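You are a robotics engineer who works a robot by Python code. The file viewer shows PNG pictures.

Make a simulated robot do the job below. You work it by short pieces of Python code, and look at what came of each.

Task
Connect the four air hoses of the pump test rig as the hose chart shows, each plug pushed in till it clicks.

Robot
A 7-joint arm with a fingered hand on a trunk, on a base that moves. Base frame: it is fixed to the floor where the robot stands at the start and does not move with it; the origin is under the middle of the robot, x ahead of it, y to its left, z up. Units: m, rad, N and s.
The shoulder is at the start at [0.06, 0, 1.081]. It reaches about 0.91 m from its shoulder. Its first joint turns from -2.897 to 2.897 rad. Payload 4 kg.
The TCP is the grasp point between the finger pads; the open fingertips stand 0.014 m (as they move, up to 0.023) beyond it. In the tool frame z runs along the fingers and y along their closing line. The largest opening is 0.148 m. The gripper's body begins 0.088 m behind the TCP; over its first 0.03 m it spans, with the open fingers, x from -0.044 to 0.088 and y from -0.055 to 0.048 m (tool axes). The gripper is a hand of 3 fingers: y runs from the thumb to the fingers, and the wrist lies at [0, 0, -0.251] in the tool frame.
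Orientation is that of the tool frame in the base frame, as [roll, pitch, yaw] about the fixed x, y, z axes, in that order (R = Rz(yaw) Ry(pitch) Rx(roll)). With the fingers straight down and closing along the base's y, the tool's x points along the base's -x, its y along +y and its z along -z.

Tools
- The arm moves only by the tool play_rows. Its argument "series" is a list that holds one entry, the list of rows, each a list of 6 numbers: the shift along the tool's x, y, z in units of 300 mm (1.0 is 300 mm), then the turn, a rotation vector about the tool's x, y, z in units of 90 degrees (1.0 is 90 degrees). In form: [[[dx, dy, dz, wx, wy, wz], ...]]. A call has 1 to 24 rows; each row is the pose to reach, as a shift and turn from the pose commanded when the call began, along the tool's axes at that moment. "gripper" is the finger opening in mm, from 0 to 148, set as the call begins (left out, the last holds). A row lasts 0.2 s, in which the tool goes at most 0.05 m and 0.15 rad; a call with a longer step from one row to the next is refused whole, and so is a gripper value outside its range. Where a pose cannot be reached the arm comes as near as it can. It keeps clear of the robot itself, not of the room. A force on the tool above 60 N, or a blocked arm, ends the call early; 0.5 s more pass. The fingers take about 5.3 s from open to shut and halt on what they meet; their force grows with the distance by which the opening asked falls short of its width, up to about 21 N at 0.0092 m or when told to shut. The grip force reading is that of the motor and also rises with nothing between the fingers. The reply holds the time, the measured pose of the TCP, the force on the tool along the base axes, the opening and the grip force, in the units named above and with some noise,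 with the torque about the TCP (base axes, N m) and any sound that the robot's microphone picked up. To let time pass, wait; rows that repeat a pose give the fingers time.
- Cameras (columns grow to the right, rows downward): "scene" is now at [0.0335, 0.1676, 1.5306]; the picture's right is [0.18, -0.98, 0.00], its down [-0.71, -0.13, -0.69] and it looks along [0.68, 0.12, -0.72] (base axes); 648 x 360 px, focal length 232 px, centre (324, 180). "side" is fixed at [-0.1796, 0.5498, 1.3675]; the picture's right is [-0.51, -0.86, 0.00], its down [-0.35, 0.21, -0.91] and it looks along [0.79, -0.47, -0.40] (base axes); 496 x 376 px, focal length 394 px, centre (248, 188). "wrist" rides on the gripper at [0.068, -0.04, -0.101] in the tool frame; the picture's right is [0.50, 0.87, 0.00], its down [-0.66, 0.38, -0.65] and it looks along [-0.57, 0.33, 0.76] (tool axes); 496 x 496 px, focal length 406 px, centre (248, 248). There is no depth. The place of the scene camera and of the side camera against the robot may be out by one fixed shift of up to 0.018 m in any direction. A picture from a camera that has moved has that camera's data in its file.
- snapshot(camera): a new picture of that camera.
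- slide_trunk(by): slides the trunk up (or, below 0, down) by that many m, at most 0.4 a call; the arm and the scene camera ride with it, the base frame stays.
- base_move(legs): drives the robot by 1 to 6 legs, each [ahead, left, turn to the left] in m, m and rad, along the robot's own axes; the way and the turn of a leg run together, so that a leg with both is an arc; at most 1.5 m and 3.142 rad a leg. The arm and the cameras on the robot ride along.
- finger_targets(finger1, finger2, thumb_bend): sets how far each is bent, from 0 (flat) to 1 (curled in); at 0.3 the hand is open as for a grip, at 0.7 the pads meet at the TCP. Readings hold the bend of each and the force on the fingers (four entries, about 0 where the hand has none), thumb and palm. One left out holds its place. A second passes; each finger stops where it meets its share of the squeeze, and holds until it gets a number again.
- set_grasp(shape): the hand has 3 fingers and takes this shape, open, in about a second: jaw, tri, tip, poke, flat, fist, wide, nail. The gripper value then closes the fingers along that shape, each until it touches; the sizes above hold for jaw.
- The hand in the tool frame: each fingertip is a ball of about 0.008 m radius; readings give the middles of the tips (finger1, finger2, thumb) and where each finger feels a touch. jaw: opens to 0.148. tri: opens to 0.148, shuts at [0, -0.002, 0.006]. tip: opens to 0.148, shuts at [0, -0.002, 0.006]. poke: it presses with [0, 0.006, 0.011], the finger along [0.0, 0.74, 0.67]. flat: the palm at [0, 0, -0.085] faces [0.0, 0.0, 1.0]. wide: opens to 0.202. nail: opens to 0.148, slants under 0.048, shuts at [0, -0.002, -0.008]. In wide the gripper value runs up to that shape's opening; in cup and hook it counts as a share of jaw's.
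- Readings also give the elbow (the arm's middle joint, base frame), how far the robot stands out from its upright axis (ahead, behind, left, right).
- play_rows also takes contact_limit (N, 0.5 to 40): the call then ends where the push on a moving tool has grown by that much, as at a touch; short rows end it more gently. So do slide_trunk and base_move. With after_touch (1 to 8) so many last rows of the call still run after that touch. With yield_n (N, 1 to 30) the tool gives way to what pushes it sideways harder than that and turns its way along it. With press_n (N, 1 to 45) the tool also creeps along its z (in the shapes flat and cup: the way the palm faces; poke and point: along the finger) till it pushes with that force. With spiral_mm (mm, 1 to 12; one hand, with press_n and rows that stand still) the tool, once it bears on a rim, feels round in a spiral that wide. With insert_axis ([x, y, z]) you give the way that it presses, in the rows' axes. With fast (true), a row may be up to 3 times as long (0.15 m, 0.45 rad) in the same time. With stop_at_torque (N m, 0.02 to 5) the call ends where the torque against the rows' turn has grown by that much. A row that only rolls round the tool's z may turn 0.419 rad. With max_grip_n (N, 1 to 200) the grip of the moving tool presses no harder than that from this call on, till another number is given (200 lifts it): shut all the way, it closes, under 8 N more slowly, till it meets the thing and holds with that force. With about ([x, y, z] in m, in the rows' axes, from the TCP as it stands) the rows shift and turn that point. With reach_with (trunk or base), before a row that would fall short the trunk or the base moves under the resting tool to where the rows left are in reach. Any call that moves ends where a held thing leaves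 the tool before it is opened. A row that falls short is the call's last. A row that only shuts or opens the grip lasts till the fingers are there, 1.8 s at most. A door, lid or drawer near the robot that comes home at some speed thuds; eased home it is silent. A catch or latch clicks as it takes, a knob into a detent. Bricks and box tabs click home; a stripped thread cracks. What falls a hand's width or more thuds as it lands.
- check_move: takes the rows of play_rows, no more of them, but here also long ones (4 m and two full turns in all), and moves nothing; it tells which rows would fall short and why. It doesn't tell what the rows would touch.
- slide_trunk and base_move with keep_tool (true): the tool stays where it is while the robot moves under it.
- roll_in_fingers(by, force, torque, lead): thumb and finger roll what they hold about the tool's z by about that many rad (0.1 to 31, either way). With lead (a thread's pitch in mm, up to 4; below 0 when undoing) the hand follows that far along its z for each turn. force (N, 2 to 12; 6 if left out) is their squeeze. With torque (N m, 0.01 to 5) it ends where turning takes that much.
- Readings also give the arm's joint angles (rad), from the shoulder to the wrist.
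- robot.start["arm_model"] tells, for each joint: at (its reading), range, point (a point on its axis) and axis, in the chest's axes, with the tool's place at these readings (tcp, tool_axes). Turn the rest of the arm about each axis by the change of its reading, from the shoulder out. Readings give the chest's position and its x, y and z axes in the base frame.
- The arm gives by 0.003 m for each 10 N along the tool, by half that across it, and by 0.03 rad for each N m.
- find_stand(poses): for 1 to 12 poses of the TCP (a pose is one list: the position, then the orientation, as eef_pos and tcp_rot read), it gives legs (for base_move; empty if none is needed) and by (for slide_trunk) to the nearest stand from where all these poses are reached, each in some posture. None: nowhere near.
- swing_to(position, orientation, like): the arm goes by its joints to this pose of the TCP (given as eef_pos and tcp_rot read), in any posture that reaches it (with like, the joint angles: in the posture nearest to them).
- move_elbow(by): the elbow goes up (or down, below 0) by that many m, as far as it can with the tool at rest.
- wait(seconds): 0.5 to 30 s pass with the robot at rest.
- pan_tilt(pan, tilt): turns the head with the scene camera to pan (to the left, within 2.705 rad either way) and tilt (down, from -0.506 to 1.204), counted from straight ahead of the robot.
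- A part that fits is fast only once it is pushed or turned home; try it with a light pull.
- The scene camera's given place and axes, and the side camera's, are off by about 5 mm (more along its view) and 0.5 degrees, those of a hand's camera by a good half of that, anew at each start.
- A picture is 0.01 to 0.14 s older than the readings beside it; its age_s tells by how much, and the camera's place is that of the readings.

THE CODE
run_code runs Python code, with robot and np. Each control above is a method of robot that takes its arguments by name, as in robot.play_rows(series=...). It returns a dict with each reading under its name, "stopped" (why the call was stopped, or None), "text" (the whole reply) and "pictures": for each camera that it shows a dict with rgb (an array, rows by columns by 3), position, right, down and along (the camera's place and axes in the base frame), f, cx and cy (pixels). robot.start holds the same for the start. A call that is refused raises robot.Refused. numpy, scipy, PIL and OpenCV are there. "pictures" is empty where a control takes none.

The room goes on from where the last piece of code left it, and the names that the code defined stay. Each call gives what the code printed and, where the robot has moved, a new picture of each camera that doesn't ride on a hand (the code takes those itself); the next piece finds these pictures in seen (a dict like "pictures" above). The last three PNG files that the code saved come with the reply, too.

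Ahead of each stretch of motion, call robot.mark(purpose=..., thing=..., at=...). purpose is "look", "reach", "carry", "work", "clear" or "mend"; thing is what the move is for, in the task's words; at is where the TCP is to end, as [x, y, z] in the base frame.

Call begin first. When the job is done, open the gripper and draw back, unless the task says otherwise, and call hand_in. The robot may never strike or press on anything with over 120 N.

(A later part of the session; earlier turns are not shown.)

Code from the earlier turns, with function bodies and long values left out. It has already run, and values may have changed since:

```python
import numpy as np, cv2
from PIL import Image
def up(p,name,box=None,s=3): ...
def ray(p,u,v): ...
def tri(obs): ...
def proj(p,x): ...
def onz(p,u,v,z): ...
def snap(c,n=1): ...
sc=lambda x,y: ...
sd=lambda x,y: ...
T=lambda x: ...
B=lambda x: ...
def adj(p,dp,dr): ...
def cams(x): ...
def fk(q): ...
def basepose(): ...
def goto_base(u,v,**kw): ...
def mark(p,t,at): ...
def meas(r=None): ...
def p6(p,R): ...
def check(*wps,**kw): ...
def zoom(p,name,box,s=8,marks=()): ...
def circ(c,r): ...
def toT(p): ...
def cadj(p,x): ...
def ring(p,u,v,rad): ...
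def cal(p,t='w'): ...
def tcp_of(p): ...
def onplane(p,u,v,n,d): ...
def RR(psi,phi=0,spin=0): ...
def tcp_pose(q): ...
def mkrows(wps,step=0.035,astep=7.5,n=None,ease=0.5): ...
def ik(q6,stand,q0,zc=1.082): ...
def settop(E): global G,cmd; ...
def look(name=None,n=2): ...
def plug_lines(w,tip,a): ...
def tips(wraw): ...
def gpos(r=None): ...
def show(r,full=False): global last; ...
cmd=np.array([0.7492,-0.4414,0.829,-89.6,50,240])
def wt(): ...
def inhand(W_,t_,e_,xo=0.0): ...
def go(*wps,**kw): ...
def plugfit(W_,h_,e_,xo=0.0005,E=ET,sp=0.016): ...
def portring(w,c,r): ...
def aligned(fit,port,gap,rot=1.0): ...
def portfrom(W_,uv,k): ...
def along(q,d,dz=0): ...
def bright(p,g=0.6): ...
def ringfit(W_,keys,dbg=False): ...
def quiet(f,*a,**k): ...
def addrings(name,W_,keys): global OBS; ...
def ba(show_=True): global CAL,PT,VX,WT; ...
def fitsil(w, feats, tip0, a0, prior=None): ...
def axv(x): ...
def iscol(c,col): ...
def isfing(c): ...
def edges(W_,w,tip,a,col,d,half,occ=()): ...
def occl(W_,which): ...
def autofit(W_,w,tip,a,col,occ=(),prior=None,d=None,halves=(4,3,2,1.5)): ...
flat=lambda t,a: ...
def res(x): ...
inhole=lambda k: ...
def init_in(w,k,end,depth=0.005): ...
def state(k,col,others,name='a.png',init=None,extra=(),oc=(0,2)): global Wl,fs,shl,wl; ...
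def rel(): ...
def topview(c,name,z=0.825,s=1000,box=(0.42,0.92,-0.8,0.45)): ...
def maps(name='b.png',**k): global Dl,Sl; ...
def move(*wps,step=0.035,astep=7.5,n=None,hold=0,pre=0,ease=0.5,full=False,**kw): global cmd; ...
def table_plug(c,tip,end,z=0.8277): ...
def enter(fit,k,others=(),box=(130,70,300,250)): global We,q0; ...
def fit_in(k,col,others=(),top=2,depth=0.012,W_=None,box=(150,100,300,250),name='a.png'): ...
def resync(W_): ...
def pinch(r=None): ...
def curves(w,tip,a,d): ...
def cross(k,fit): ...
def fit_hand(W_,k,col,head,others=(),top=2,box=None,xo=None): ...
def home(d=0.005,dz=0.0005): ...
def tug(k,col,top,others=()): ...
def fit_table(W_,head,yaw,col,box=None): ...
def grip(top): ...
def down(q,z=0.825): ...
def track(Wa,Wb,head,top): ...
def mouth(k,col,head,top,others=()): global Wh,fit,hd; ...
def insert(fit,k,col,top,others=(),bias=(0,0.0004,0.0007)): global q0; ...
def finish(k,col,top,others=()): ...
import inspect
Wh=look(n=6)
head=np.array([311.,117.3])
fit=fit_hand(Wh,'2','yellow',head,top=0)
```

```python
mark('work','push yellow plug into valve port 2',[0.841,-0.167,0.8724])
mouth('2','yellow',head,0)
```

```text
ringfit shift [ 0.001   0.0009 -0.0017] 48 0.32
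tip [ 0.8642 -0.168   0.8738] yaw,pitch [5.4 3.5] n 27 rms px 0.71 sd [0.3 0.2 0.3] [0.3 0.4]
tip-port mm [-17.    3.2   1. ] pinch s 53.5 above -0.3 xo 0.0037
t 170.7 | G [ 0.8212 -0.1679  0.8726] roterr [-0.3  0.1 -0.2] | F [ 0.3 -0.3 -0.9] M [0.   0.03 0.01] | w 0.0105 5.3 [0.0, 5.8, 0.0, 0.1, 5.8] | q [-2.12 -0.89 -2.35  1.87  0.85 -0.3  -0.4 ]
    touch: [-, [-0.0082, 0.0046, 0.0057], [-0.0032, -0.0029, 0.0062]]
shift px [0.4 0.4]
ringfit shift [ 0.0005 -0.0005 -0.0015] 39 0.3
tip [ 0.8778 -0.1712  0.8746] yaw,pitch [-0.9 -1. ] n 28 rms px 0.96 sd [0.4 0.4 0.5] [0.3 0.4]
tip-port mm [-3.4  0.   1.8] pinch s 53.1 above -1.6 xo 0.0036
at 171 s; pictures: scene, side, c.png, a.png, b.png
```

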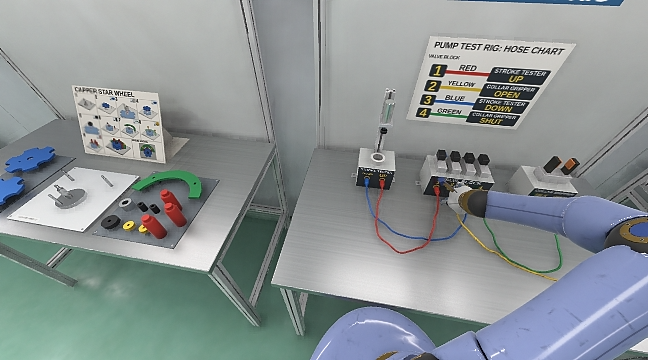

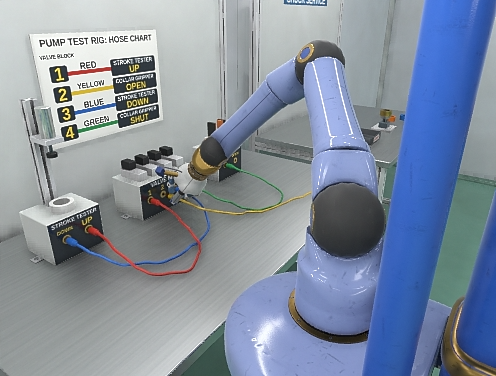

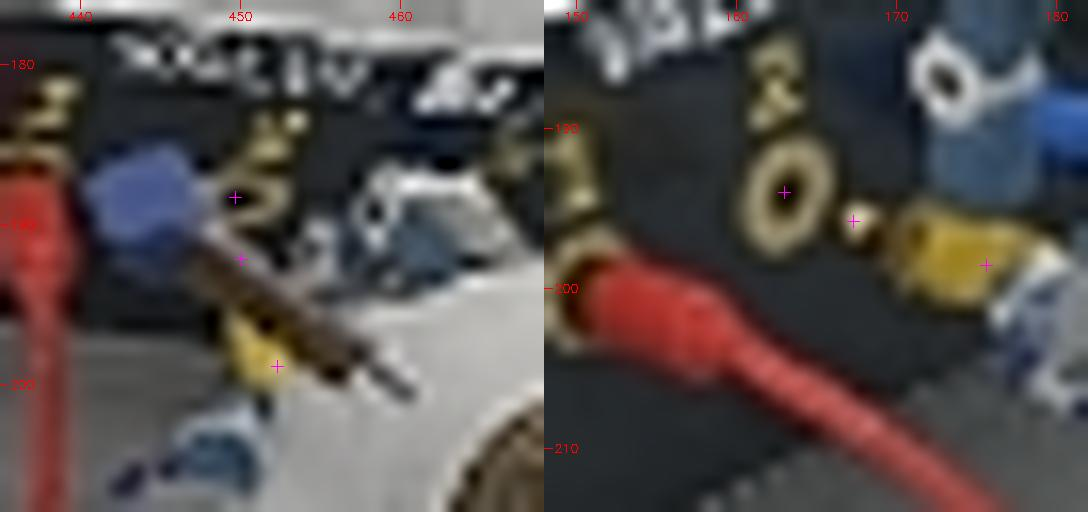

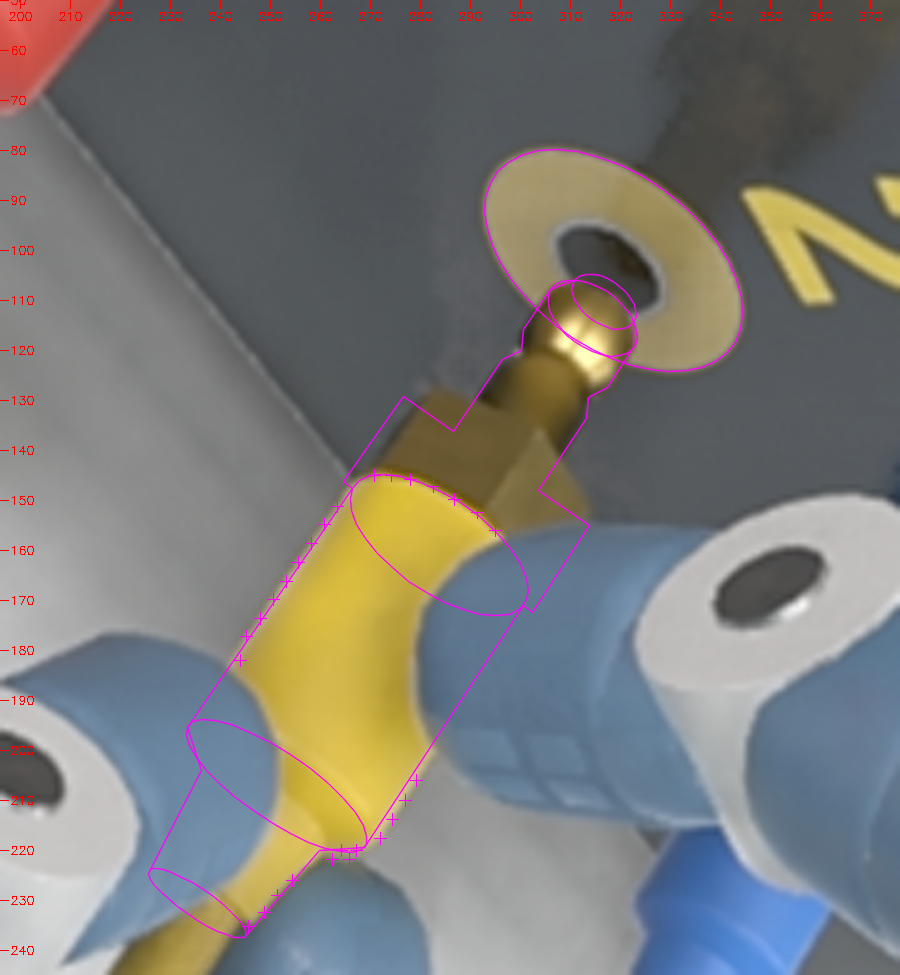

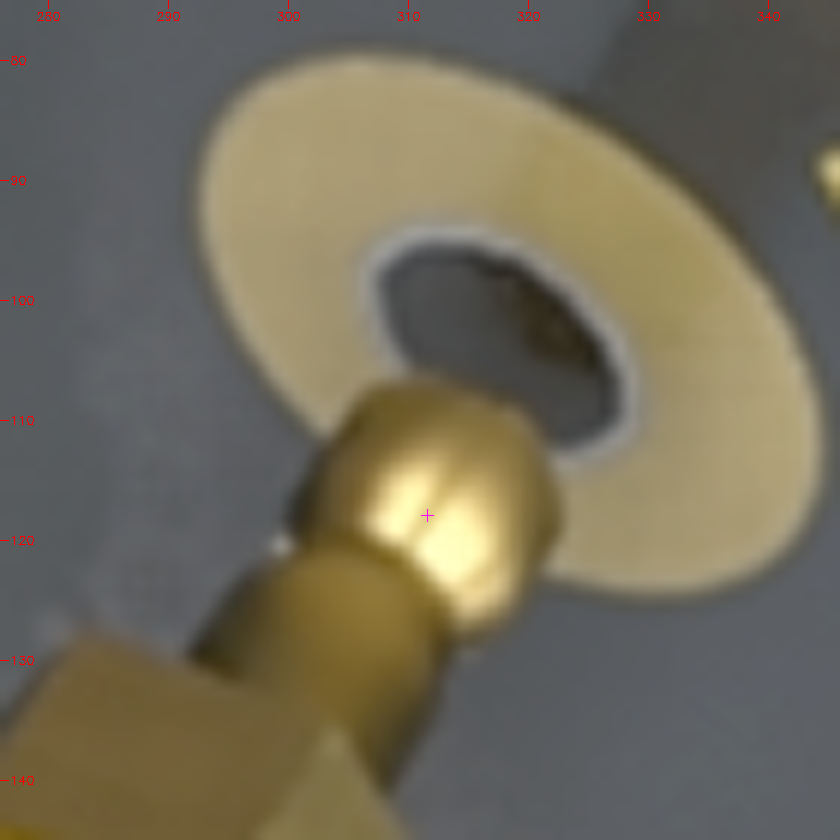

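```python
ok=insert(fit,'2','yellow',0,bias=(0,0.0006,0.0011));print(ok)
```

```text
[ 0.0034  0.0006 -0.0007  0.      0.      0.    ]
t 172.4 | G [ 0.8287 -0.1658  0.8716] roterr [-0.3  0.1 -0.2] | F [-1.8 -0.6  0.1] M [0.   0.01 0.03] | w 0.0105 6.9 [0.2, 6.0, 0.1, 0.0, 6.7] | q [-2.1  -0.92 -2.31  1.84  0.93 -0.32 -0.52]
    touch: [-, [-0.0077, 0.0041, 0.0063], [-0.0012, -0.0031, 0.0061]]
in 0.004092754564256877
t 173.9 | G [ 0.8365 -0.1672  0.8728] roterr [-0.4  0.3 -0.1] | F [-10.8  -0.1  -0.3] M [0.04 0.08 0.02] | w 0.0107 8.1 [0.1, 6.5, 0.0, 0.0, 10.0] | q [-2.09 -0.97 -2.25  1.81  1.04 -0.36 -0.67]
    mean force: [-10.51, -4.39, -0.53]
    touch: [-, [-0.008, 0.0034, 0.006], [-0.0011, -0.0031, 0.0069]]
[-11.3834   0.3881  -0.53  ]
t 175.0 | G [ 0.8423 -0.1669  0.8722] roterr [-0.4  0.3 -0.2] | F [-10.6  -0.2  -0.4] M [0.   0.08 0.04] | w 0.0107 8.3 [0.1, 6.5, 0.0, 0.0, 10.9] | q [-2.1  -0.98 -2.26  1.79  1.06 -0.36 -0.68]
    mean force: [-9.65, -4.33, -0.26]
    touch: [-, [-0.0084, 0.0023, 0.0062], [-0.0004, -0.0044, 0.0071]]
    heard: snap
went [0.0215 0.0003 0.0001] [-10.5766   0.0843  -0.26  ] [ 0.8462 -0.1688  0.8753]
t 176.5 | G [ 0.838  -0.1654  0.8732] roterr [-0.4  0.1 -0.1] | F [5.  1.  0.7] M [ 0.01 -0.05  0.05] | w 0.0084 5.8 [0.0, 5.6, 0.0, 0.0, 6.2] | q [-2.08 -0.98 -2.24  1.82  1.02 -0.37 -0.65]
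    mean force: [5.06, 2.35, 0.04]
    touch: [-, [-0.0084, 0.0053, 0.0058], [-0.0028, 0.0001, 0.0061]]
pull [5.579  0.0281 0.04  ]
tip [ 0.8966 -0.1696  0.8724] yaw,pitch [ 1.8 -1.9] n 22 rms px 0.63 sd [0.2 0.7 0.6] [1.2 1.2]
tip-port mm [15.4  1.6 -0.4] pinch s 55.2 above -0.6 centres above 1.6 sh [-0.0006  0.     -0.0012]
True
at 177 s; pictures: scene, side, a.png
```

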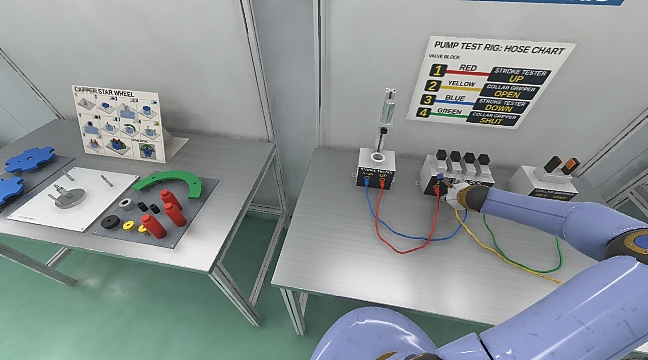

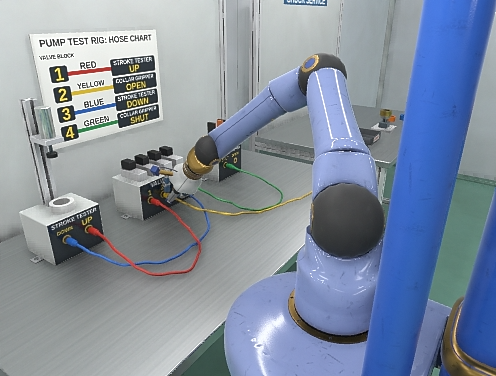

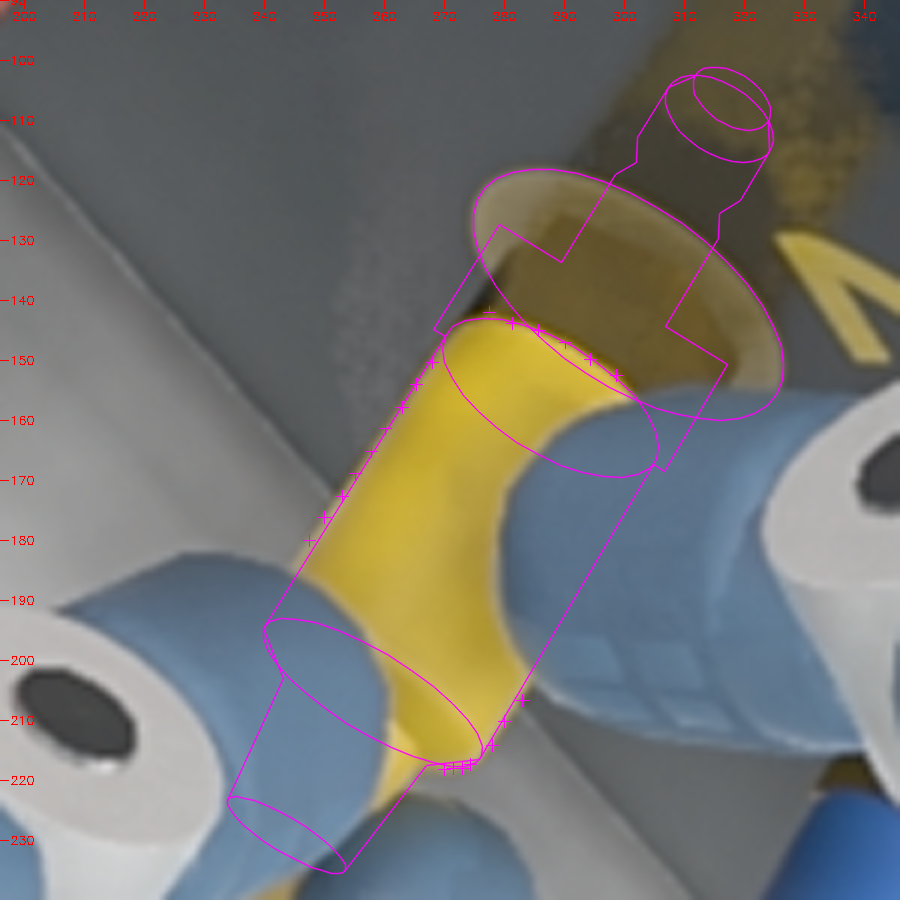

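```python
mark('clear','yellow hose plug in valve port 2',[0.76,-0.185,0.935])
r=go(cmd+[-0.012,0,0.025,0,0,0],[0.76,-0.185,0.935,-18,48,0],step=0.02,pre=2,gripper=24,ease=0.2); W=look(); resync(W)
Image.fromarray(bright(W,.75)['rgb']).save('c.png'); maps()
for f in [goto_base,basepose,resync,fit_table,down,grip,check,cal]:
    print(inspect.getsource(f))
```

```text
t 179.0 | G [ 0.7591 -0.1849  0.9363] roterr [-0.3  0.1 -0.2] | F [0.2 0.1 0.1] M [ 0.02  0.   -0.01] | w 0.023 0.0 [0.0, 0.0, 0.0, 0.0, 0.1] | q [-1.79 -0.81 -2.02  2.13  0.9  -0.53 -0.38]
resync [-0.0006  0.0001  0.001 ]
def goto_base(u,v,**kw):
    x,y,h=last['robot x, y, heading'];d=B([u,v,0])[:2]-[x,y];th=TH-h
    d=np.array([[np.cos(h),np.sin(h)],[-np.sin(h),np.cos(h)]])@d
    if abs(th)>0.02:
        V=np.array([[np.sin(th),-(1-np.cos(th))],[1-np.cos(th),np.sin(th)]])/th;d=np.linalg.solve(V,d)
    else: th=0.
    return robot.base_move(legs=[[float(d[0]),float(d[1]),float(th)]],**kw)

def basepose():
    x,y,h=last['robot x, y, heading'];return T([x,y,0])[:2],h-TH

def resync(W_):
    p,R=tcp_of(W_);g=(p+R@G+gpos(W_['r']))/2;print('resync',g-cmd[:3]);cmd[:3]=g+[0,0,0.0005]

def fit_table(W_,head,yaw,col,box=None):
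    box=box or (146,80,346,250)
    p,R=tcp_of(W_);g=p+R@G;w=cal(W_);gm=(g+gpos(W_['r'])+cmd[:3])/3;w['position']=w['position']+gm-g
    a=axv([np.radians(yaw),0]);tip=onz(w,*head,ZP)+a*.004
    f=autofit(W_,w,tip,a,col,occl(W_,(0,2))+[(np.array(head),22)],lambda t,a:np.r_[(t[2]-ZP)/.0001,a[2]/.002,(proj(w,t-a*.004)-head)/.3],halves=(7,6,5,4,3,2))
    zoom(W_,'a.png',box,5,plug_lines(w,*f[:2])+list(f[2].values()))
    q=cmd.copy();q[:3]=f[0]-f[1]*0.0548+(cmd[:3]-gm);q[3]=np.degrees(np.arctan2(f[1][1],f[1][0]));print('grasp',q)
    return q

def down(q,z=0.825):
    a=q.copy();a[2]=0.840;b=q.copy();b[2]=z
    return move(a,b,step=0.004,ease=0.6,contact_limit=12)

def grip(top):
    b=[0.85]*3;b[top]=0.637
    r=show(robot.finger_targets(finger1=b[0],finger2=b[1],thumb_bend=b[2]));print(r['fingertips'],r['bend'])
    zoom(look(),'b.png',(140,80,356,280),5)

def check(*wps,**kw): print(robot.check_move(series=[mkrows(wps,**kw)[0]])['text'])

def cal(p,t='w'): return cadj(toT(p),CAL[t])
at 179 s; pictures: scene, side, c.png, b.png
```

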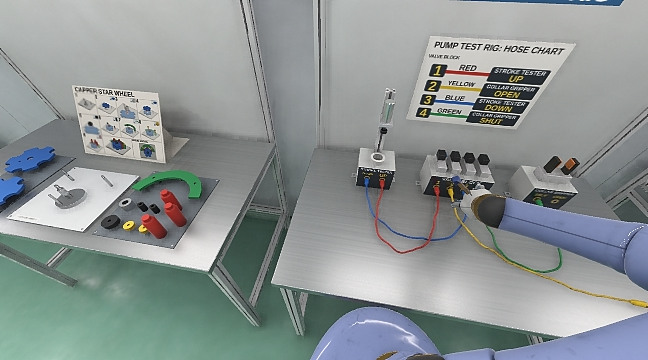

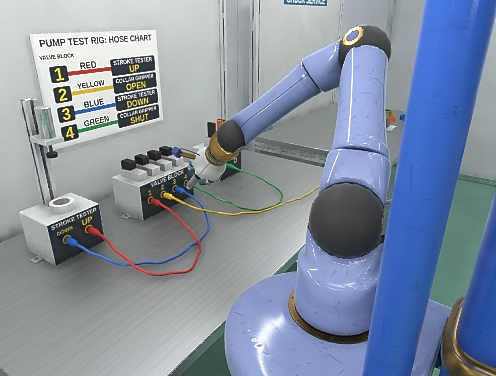

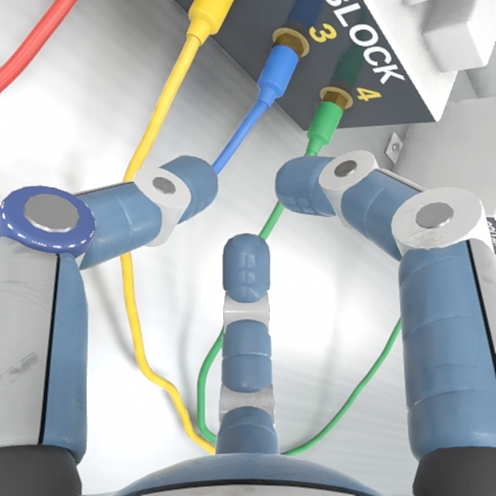

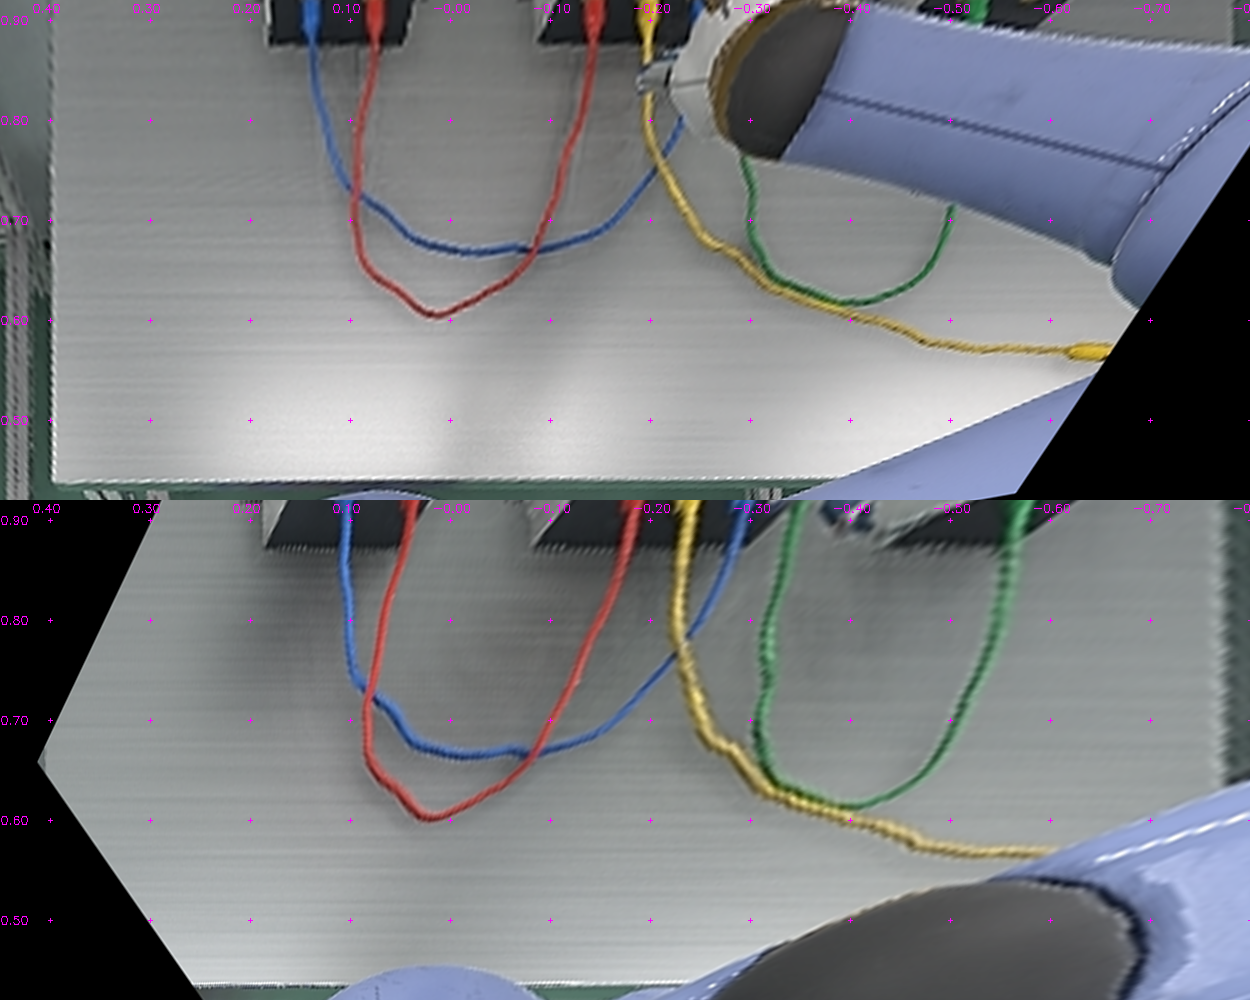

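```python
mark('reach','free plug of the yellow hose',[0.569,-0.624,0.853])
b0=basepose()[0]; print(basepose())
r=show(goto_base(0.18,-0.28)); b1=basepose()[0]; print(basepose())
cmd[:2]+=b1-b0; W=look(); resync(W); print(cmd)
maps()
check([0.65,-0.57,0.92,-60,50,0],[0.569,-0.624,0.853,-91,51,0],step=0.025)
```

```text
(array([0.1808, 0.0421]), np.float64(0.005250502950659264))
t 181.8 | G [ 0.7578 -0.5048  0.9347] roterr [-0.2  0.  -0.1] | F [-0.1  0.4  0.1] M [-0.   -0.03  0.01] | w 0.023 0.0 [0.0, 0.1, 0.0, 0.0, 0.0] | q [-1.79 -0.81 -2.02  2.13  0.9  -0.53 -0.38]
(array([ 0.1785, -0.2793]), np.float64(0.0002505029506592593))
resync [ 0.0013  0.0018 -0.0016]
[  0.7584  -0.5045   0.9354 -18.      48.       0.    ]
every row is in reach
fingertips at the last pose, as now bent (base frame): [[0.784, -0.348, 0.877], [0.761, -0.338, 0.854], [0.793, -0.324, 0.854]]
at 182 s; pictures: scene, side, b.png
```

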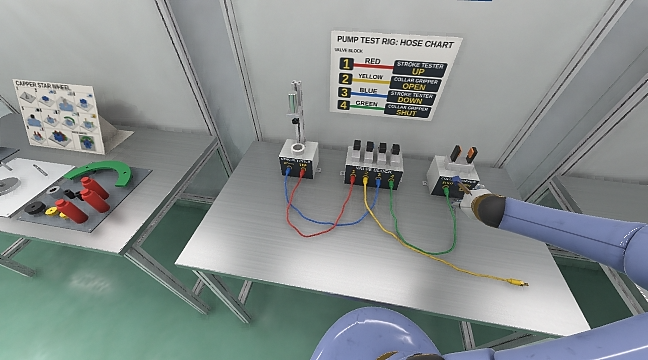

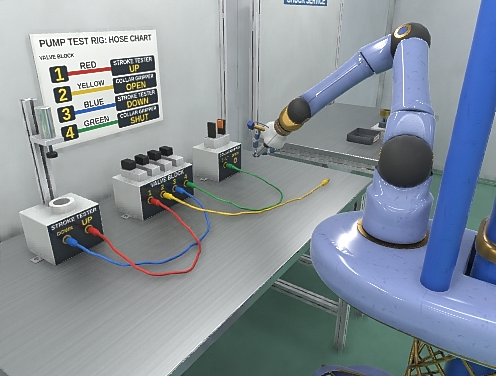

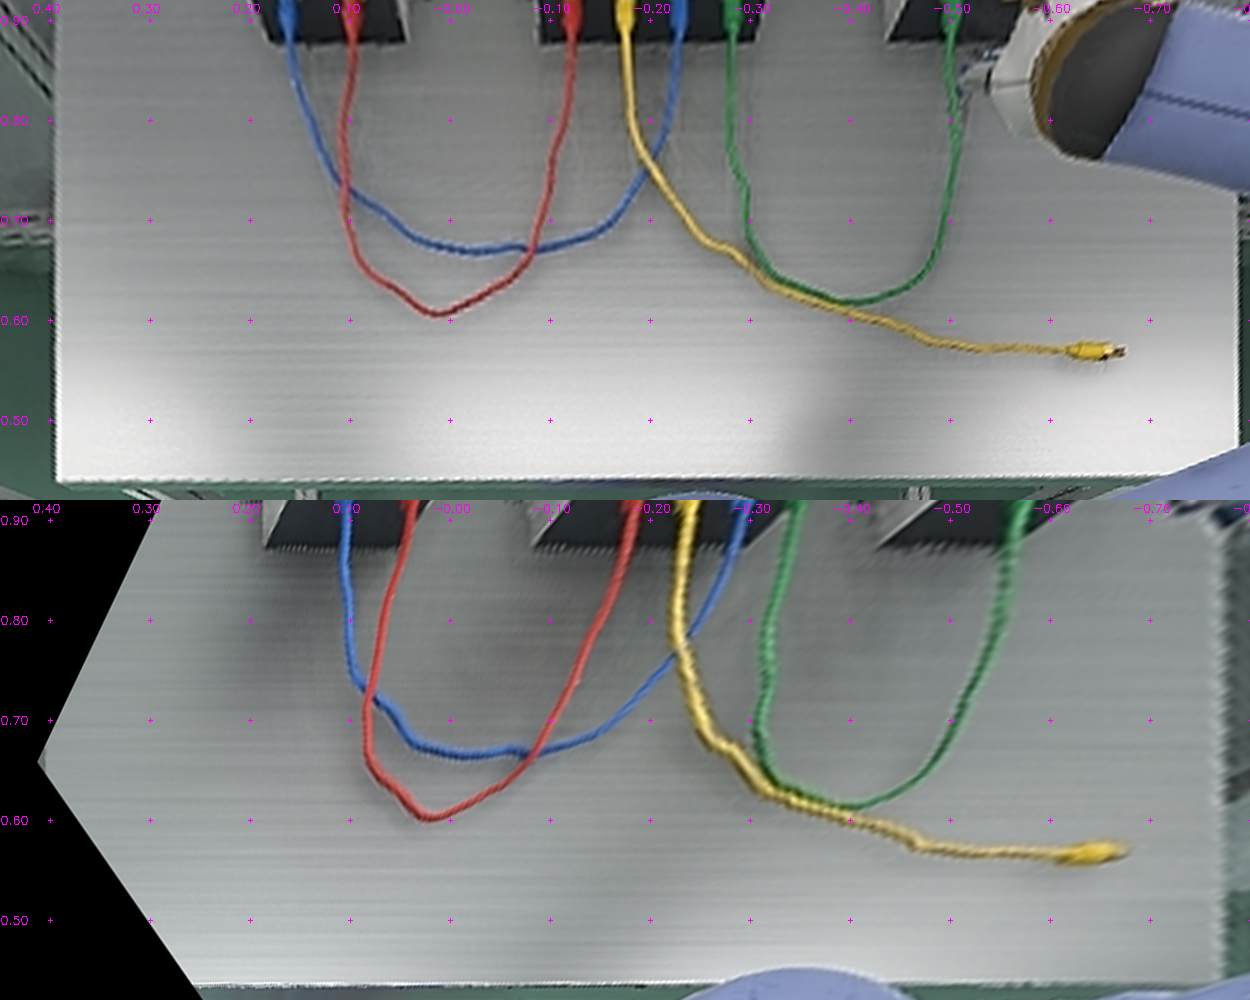

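```python
mark('reach','free plug of the yellow hose',[0.569,-0.621,0.825])
r=go([0.64,-0.575,0.915,-64,50,0],[0.569,-0.621,0.853,-90.5,51,0],step=0.025,gripper=17)
Wg=look(); zoom(Wg,'b.png',(146,80,326,250),5)
```

```text
t 184.5 | G [ 0.5679 -0.6214  0.8539] roterr [-0.  -0.   0.3] | F [-0.8  0.2  0.4] M [0.01 0.03 0.  ] | w 0.0161 0.1 [0.0, 0.0, 0.1, 0.0, 0.0] | q [-1.91 -0.99 -2.2   2.19  1.15 -1.45  0.47]
at 185 s; pictures: scene, side, b.png
```

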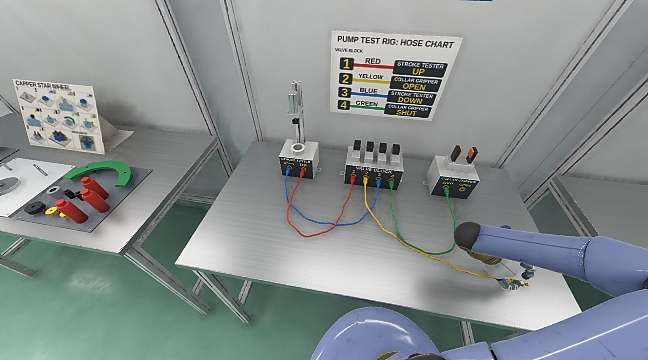

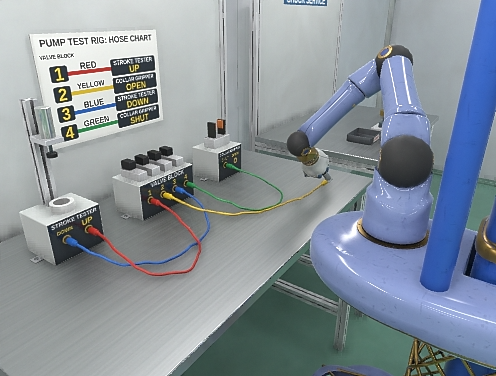

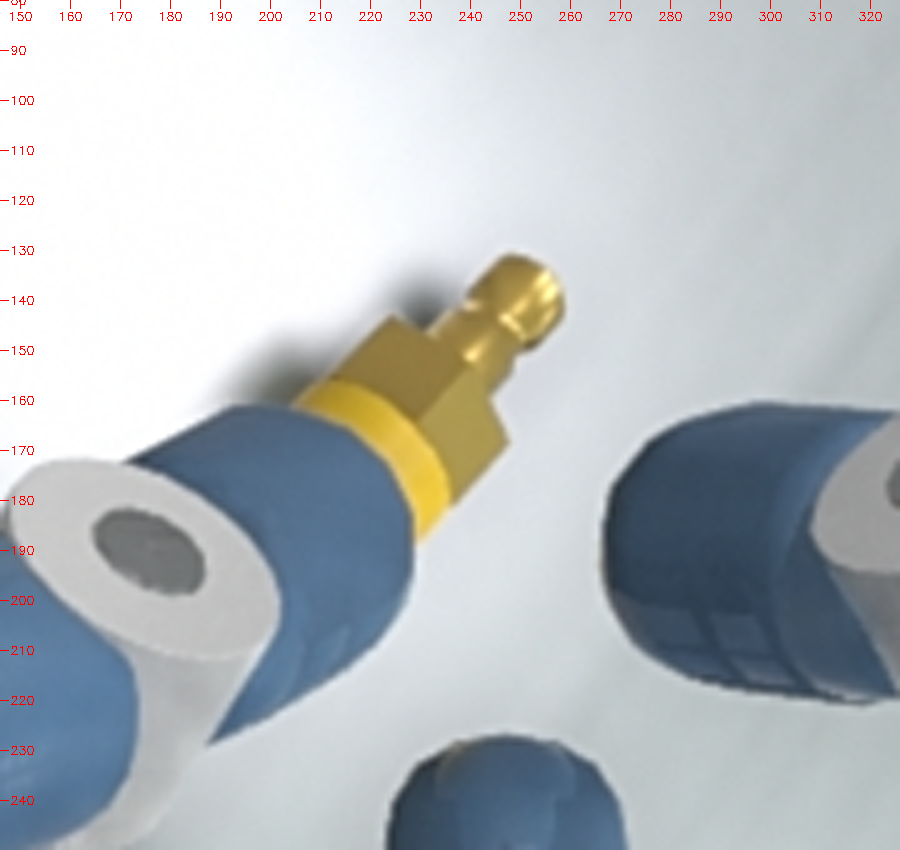

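```python
q=fit_table(Wg,(249.3,140.0),-90.5,'yellow')
```

```text
tip [ 0.5674 -0.6742  0.8273] yaw,pitch [-91.7   0. ] n 10 rms px 0.52 sd [0.3 0.1 0.1] [0.6 0.1]
grasp [  0.5695  -0.6188   0.827  -91.674   51.       0.    ]
at 185 s; pictures: a.png
```

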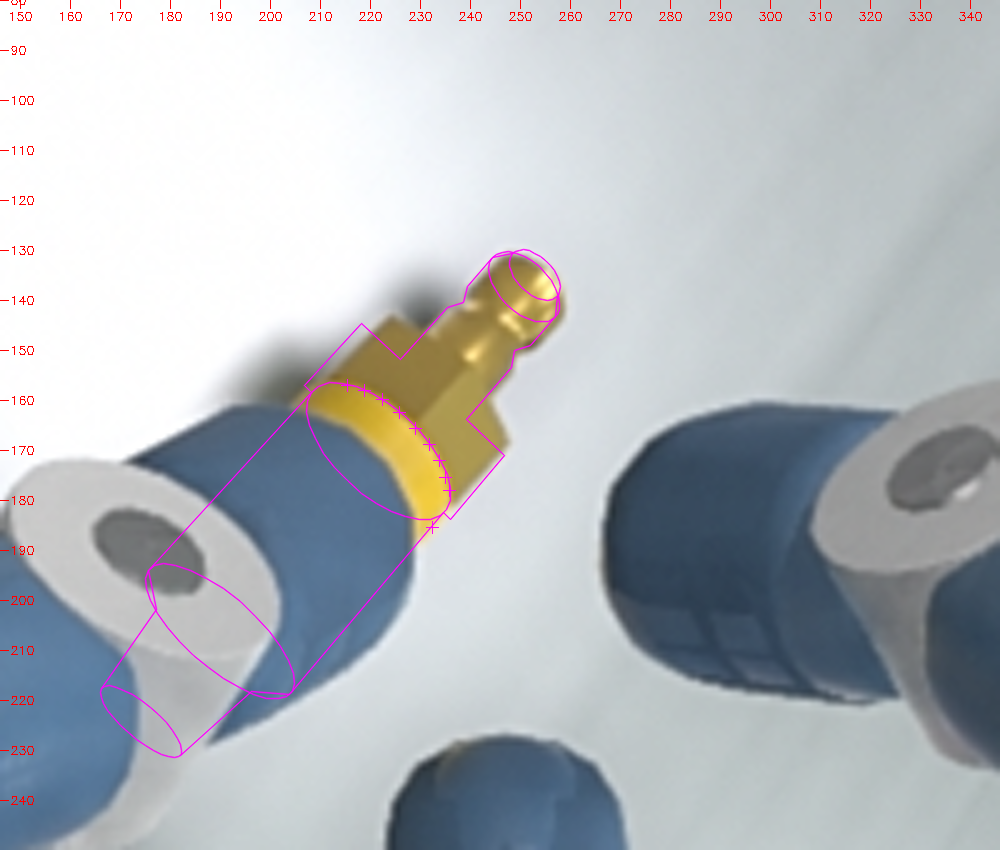

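```python
q[3]=-91.2; q[0]-=0.0003
r=down(q,q[2]-0.0035); grip(0); print(cmd,pinch())
```

```text
t 186.6 | G [ 0.5686 -0.6189  0.826 ] roterr [-0.2 -0.1 -0.1] | F [ 1.2 -1.2  5.5] M [-0.02 -0.06 -0.04] | w 0.0172 0.1 [0.0, 2.0, 0.0, 0.0, 4.5] | q [-1.95 -1.06 -2.25  2.16  1.1  -1.48  0.52]
    touch: [-, [-0.0191, 0.0065, 0.0105], [-0.004, -0.0147, 0.0141]]
t 187.6 | G [ 0.5692 -0.6194  0.8239] roterr [-0.  -0.   0.1] | F [ 0.5  0.6 -0.3] M [ 0.02 -0.01  0.02] | w 0.0101 5.5 [0.0, 5.4, 0.0, 0.0, 5.6] | q [-1.95 -1.07 -2.25  2.16  1.1  -1.48  0.52]
    mean force: [0.05, 0.31, 1.34]
    touch: [-, [-0.0066, 0.0033, 0.0059], [-0.0027, -0.0027, 0.0053]]
[[0.018, 0.0102, 0.006], [-0.0098, 0.0096, 0.0034], [0.0004, -0.0077, 0.0046]] [0.63, 0.68, 0.68]
[  0.5692  -0.6188   0.8235 -91.2     51.       0.    ] [ 0.5665 -0.6225  0.8286]
at 188 s; pictures: scene, side, b.png
```

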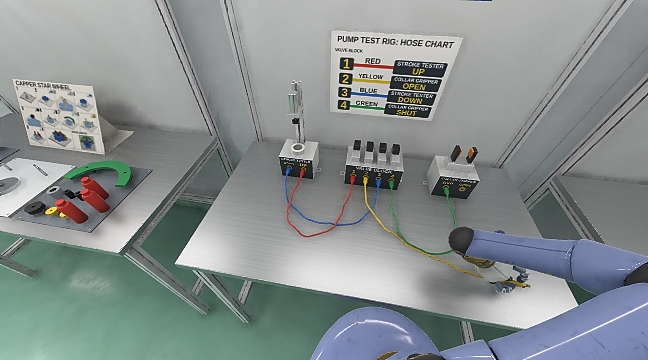

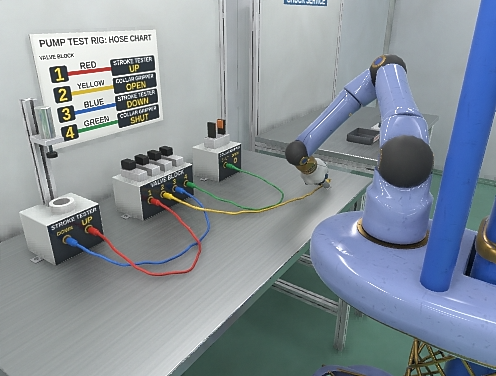

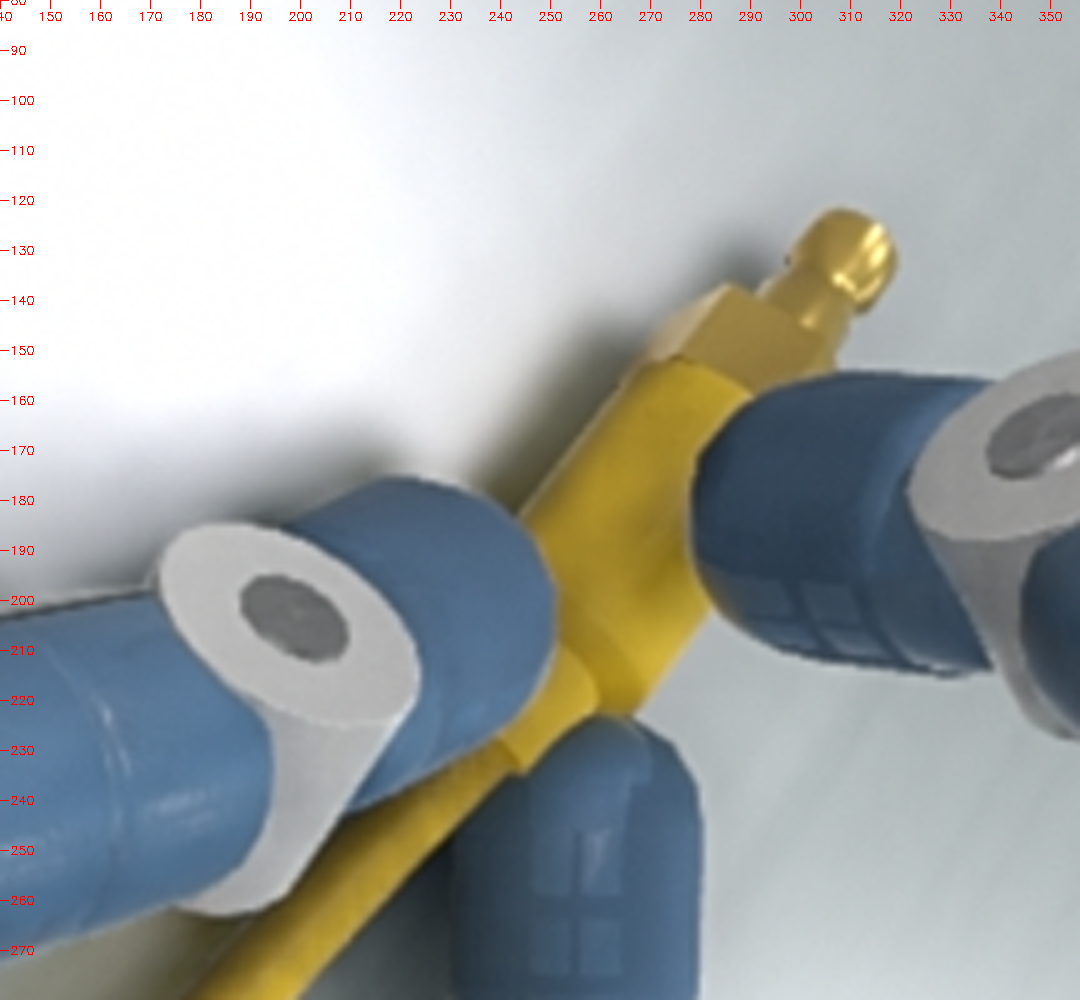

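```python
mark('carry','yellow hose plug to collar gripper OPEN',[0.808,-0.5345,0.871])
r=go([0.574,-0.612,0.872,-86,51,0],[0.68,-0.568,0.945,-45,50,0],[0.775,-0.539,0.908,-8,48,0],[0.808,-0.5345,0.871,-3,47,0],step=0.022,astep=6)
print(pinch())
Wh=look(n=6); zoom(bright(Wh,.75),'a.png',(256,60,376,170),8); maps()
Image.fromarray(bright(Wh,.75)['rgb']).save('c.png')
```

```text
t 191.7 | G [ 0.8073 -0.5363  0.8706] roterr [-0.4  0.1  0.1] | F [-0.2 -0.  -0.3] M [-0.01  0.   -0.01] | w 0.0101 5.8 [0.0, 5.6, 0.0, 0.1, 5.3] | q [-1.93 -0.97 -2.28  1.83  0.82 -0.18 -0.63]
    touch: [-, [-0.0072, 0.0047, 0.0059], [-0.0033, -0.0034, 0.0051]]
[ 0.8104 -0.5396  0.8748]
at 192 s; pictures: scene, side, a.png, b.png, c.png
```

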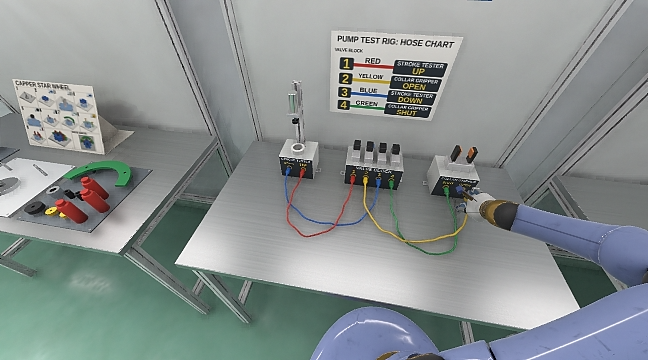

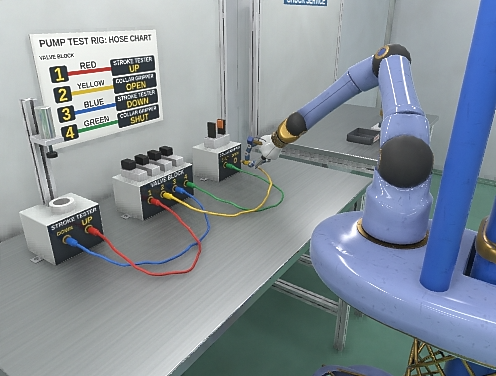

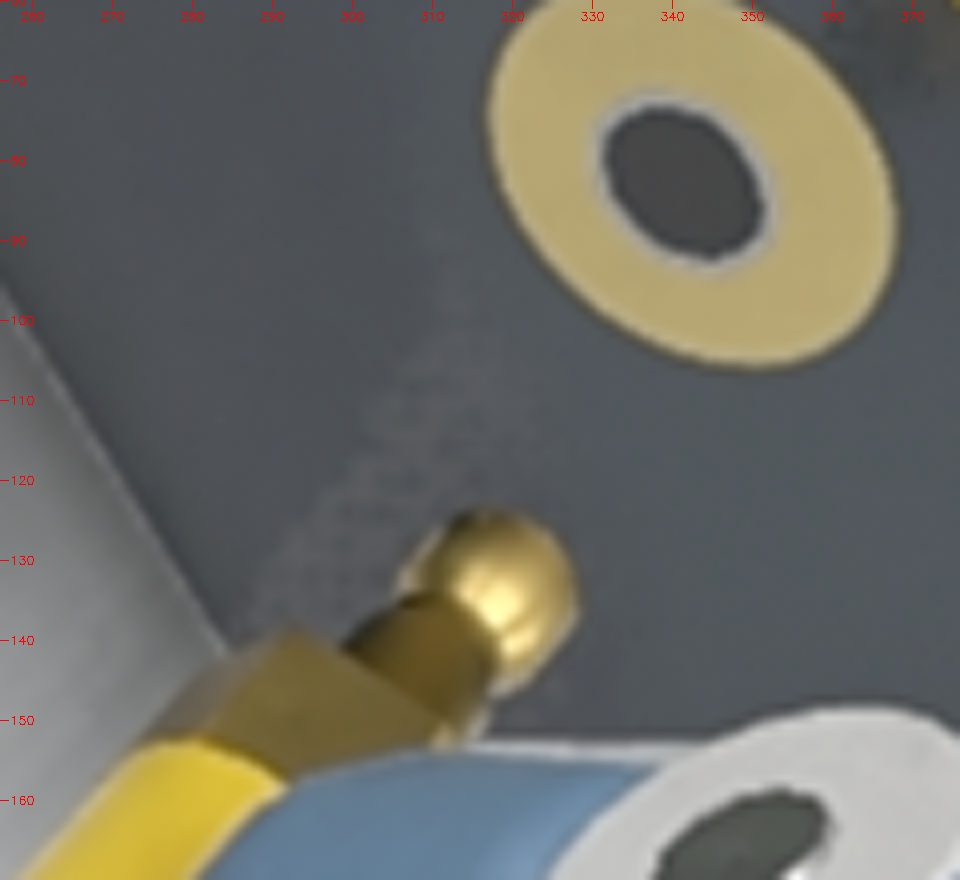

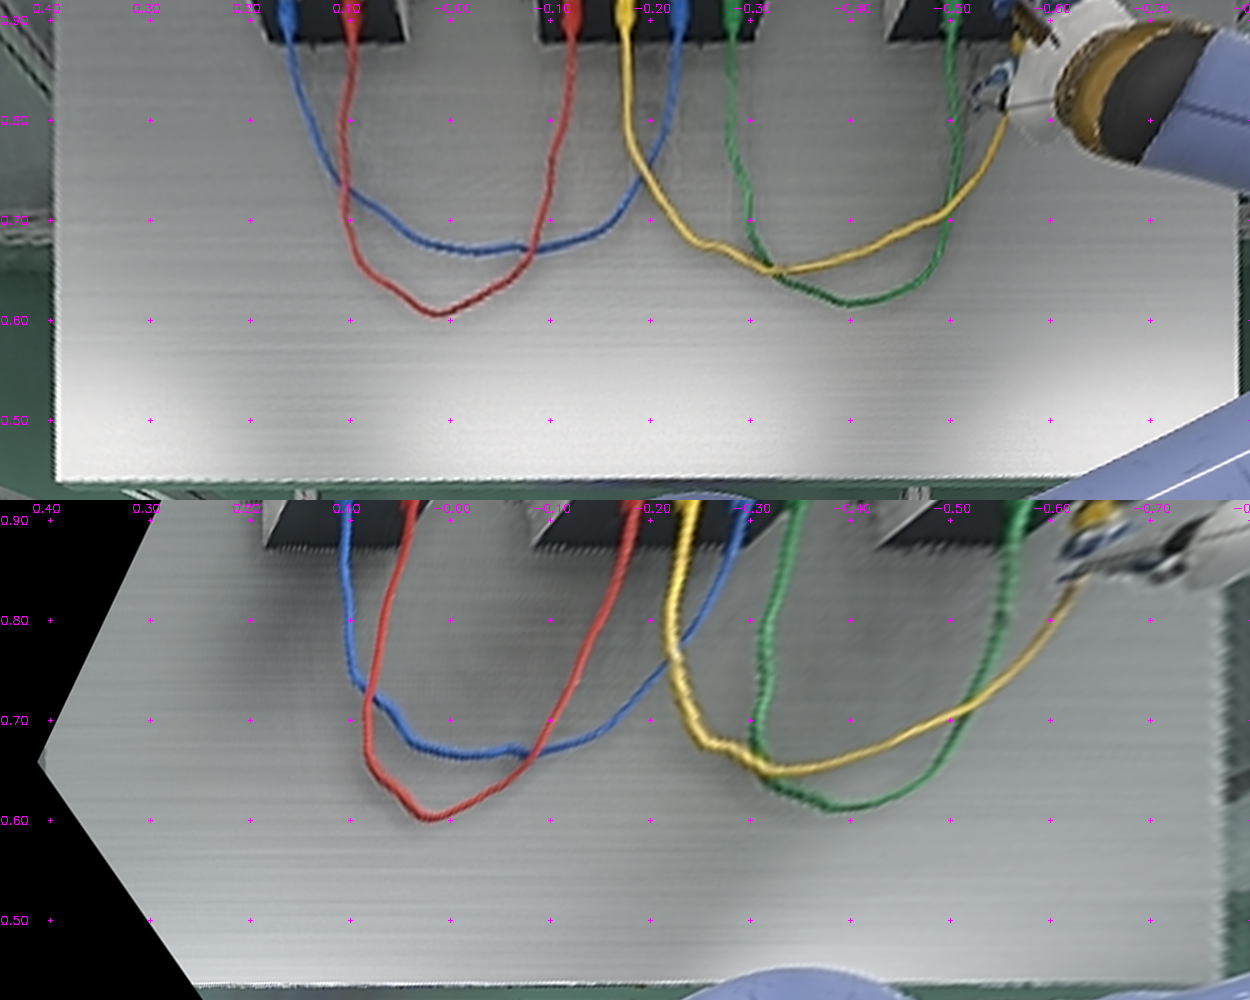

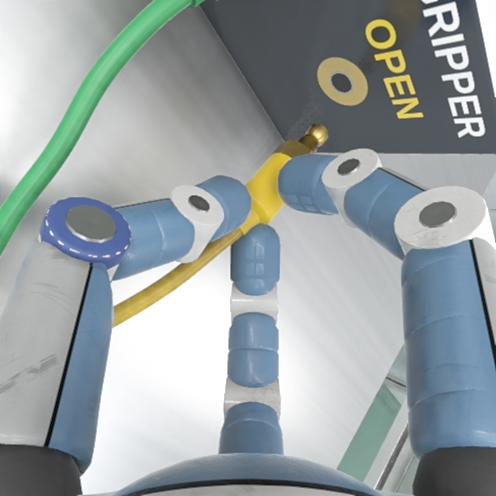

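```python
head=np.array([317.3,134.3])
fit=fit_hand(Wh,'OPEN','yellow',head,top=0);cross('OPEN',fit)
print(aligned(fit,PT['OPEN'],0.0025))
```

```text
ringfit shift [-0.0005  0.     -0.003 ] 48 0.43
tip [ 0.8644 -0.5432  0.8715] yaw,pitch [-4.3  0.4] n 27 rms px 0.43 sd [0.2 0.2 0.2] [0.2 0.3]
tip-port mm [-18.   -6.8  -1.3] pinch s 54.1 above 0.8 xo 0.0032
[ 0.8231 -0.5322  0.8727  1.4891 46.631   0.    ]
at 192 s; pictures: a.png, c.png
```

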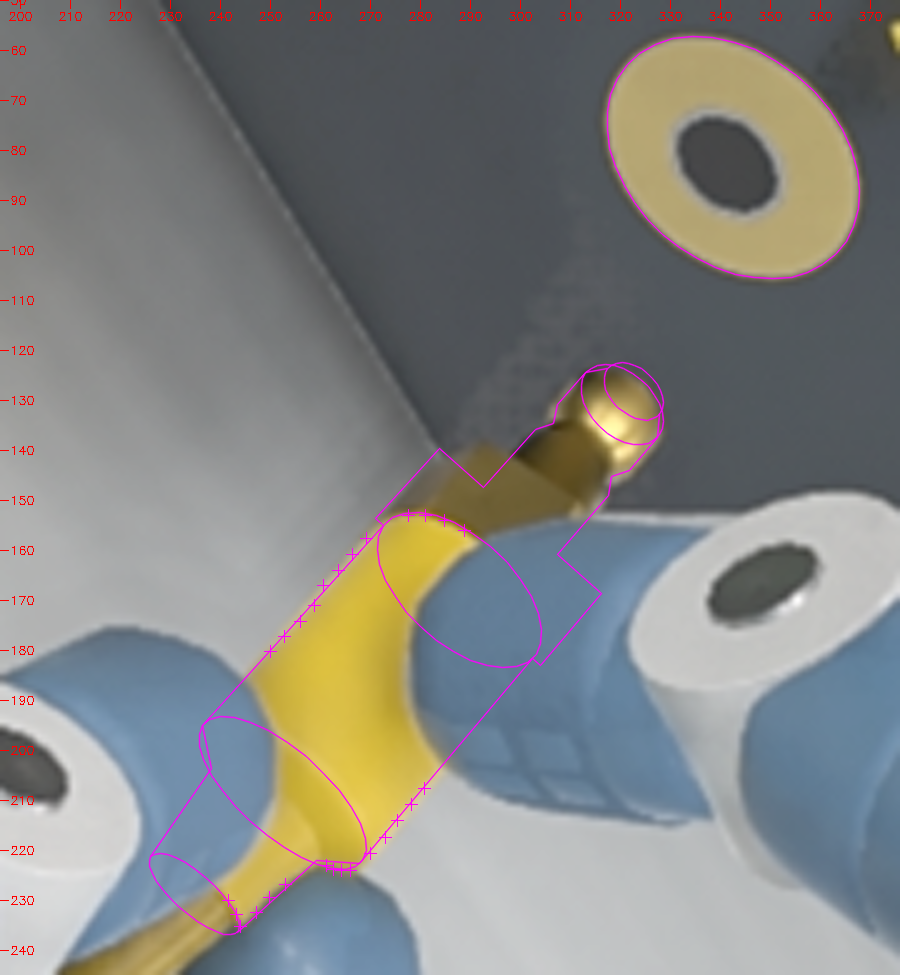

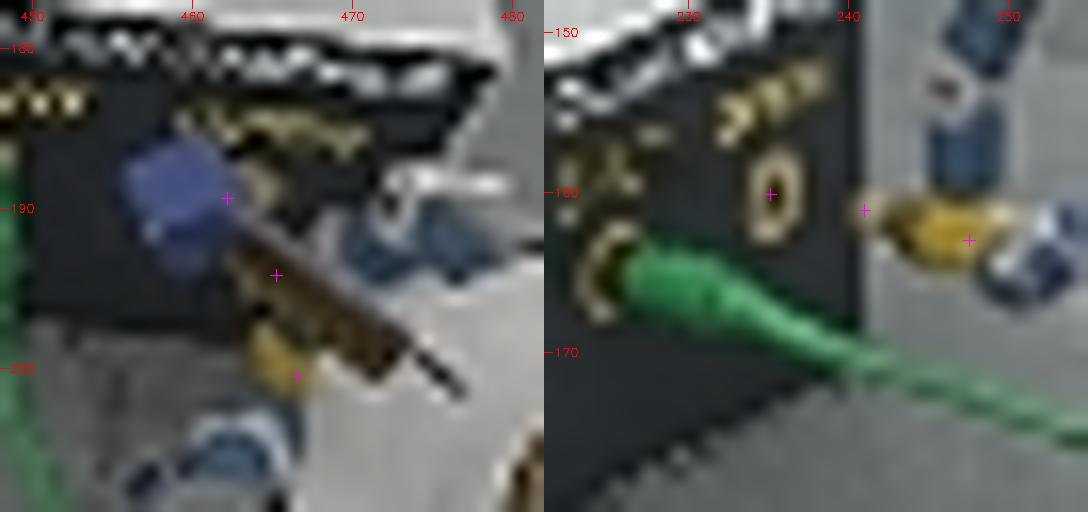

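```python
mark('work','push yellow plug into collar gripper OPEN',[0.842,-0.532,0.8727])
mouth('OPEN','yellow',head,0)
```

```text
ringfit shift [-0.0005  0.     -0.003 ] 48 0.43
tip [ 0.8644 -0.5432  0.8715] yaw,pitch [-4.3  0.4] n 27 rms px 0.43 sd [0.2 0.2 0.2] [0.2 0.3]
tip-port mm [-18.   -6.8  -1.3] pinch s 54.1 above 0.8 xo 0.0032
t 193.1 | G [ 0.8233 -0.5335  0.8738] roterr [-0.5  0.2 -0.1] | F [-0.  -0.8 -0.4] M [-0.    0.04 -0.02] | w 0.0101 5.2 [0.0, 5.5, 0.0, 0.1, 5.5] | q [-2.04 -0.93 -2.4   1.74  0.87 -0.02 -0.65]
    touch: [-, [-0.0072, 0.0049, 0.0056], [-0.0028, -0.0034, 0.005]]
shift px [ 0.2 -0.2]
ringfit shift [-0.0011 -0.0003 -0.0018] 39 0.34
tip [ 0.8795 -0.5364  0.874 ] yaw,pitch [0.1 0.3] n 27 rms px 0.5 sd [0.2 0.2 0.2] [0.2 0.3]
tip-port mm [-2.9  0.1  1.2] pinch s 54.0 above 1.1 xo 0.0032
at 193 s; pictures: scene, side, c.png, a.png, b.png
```

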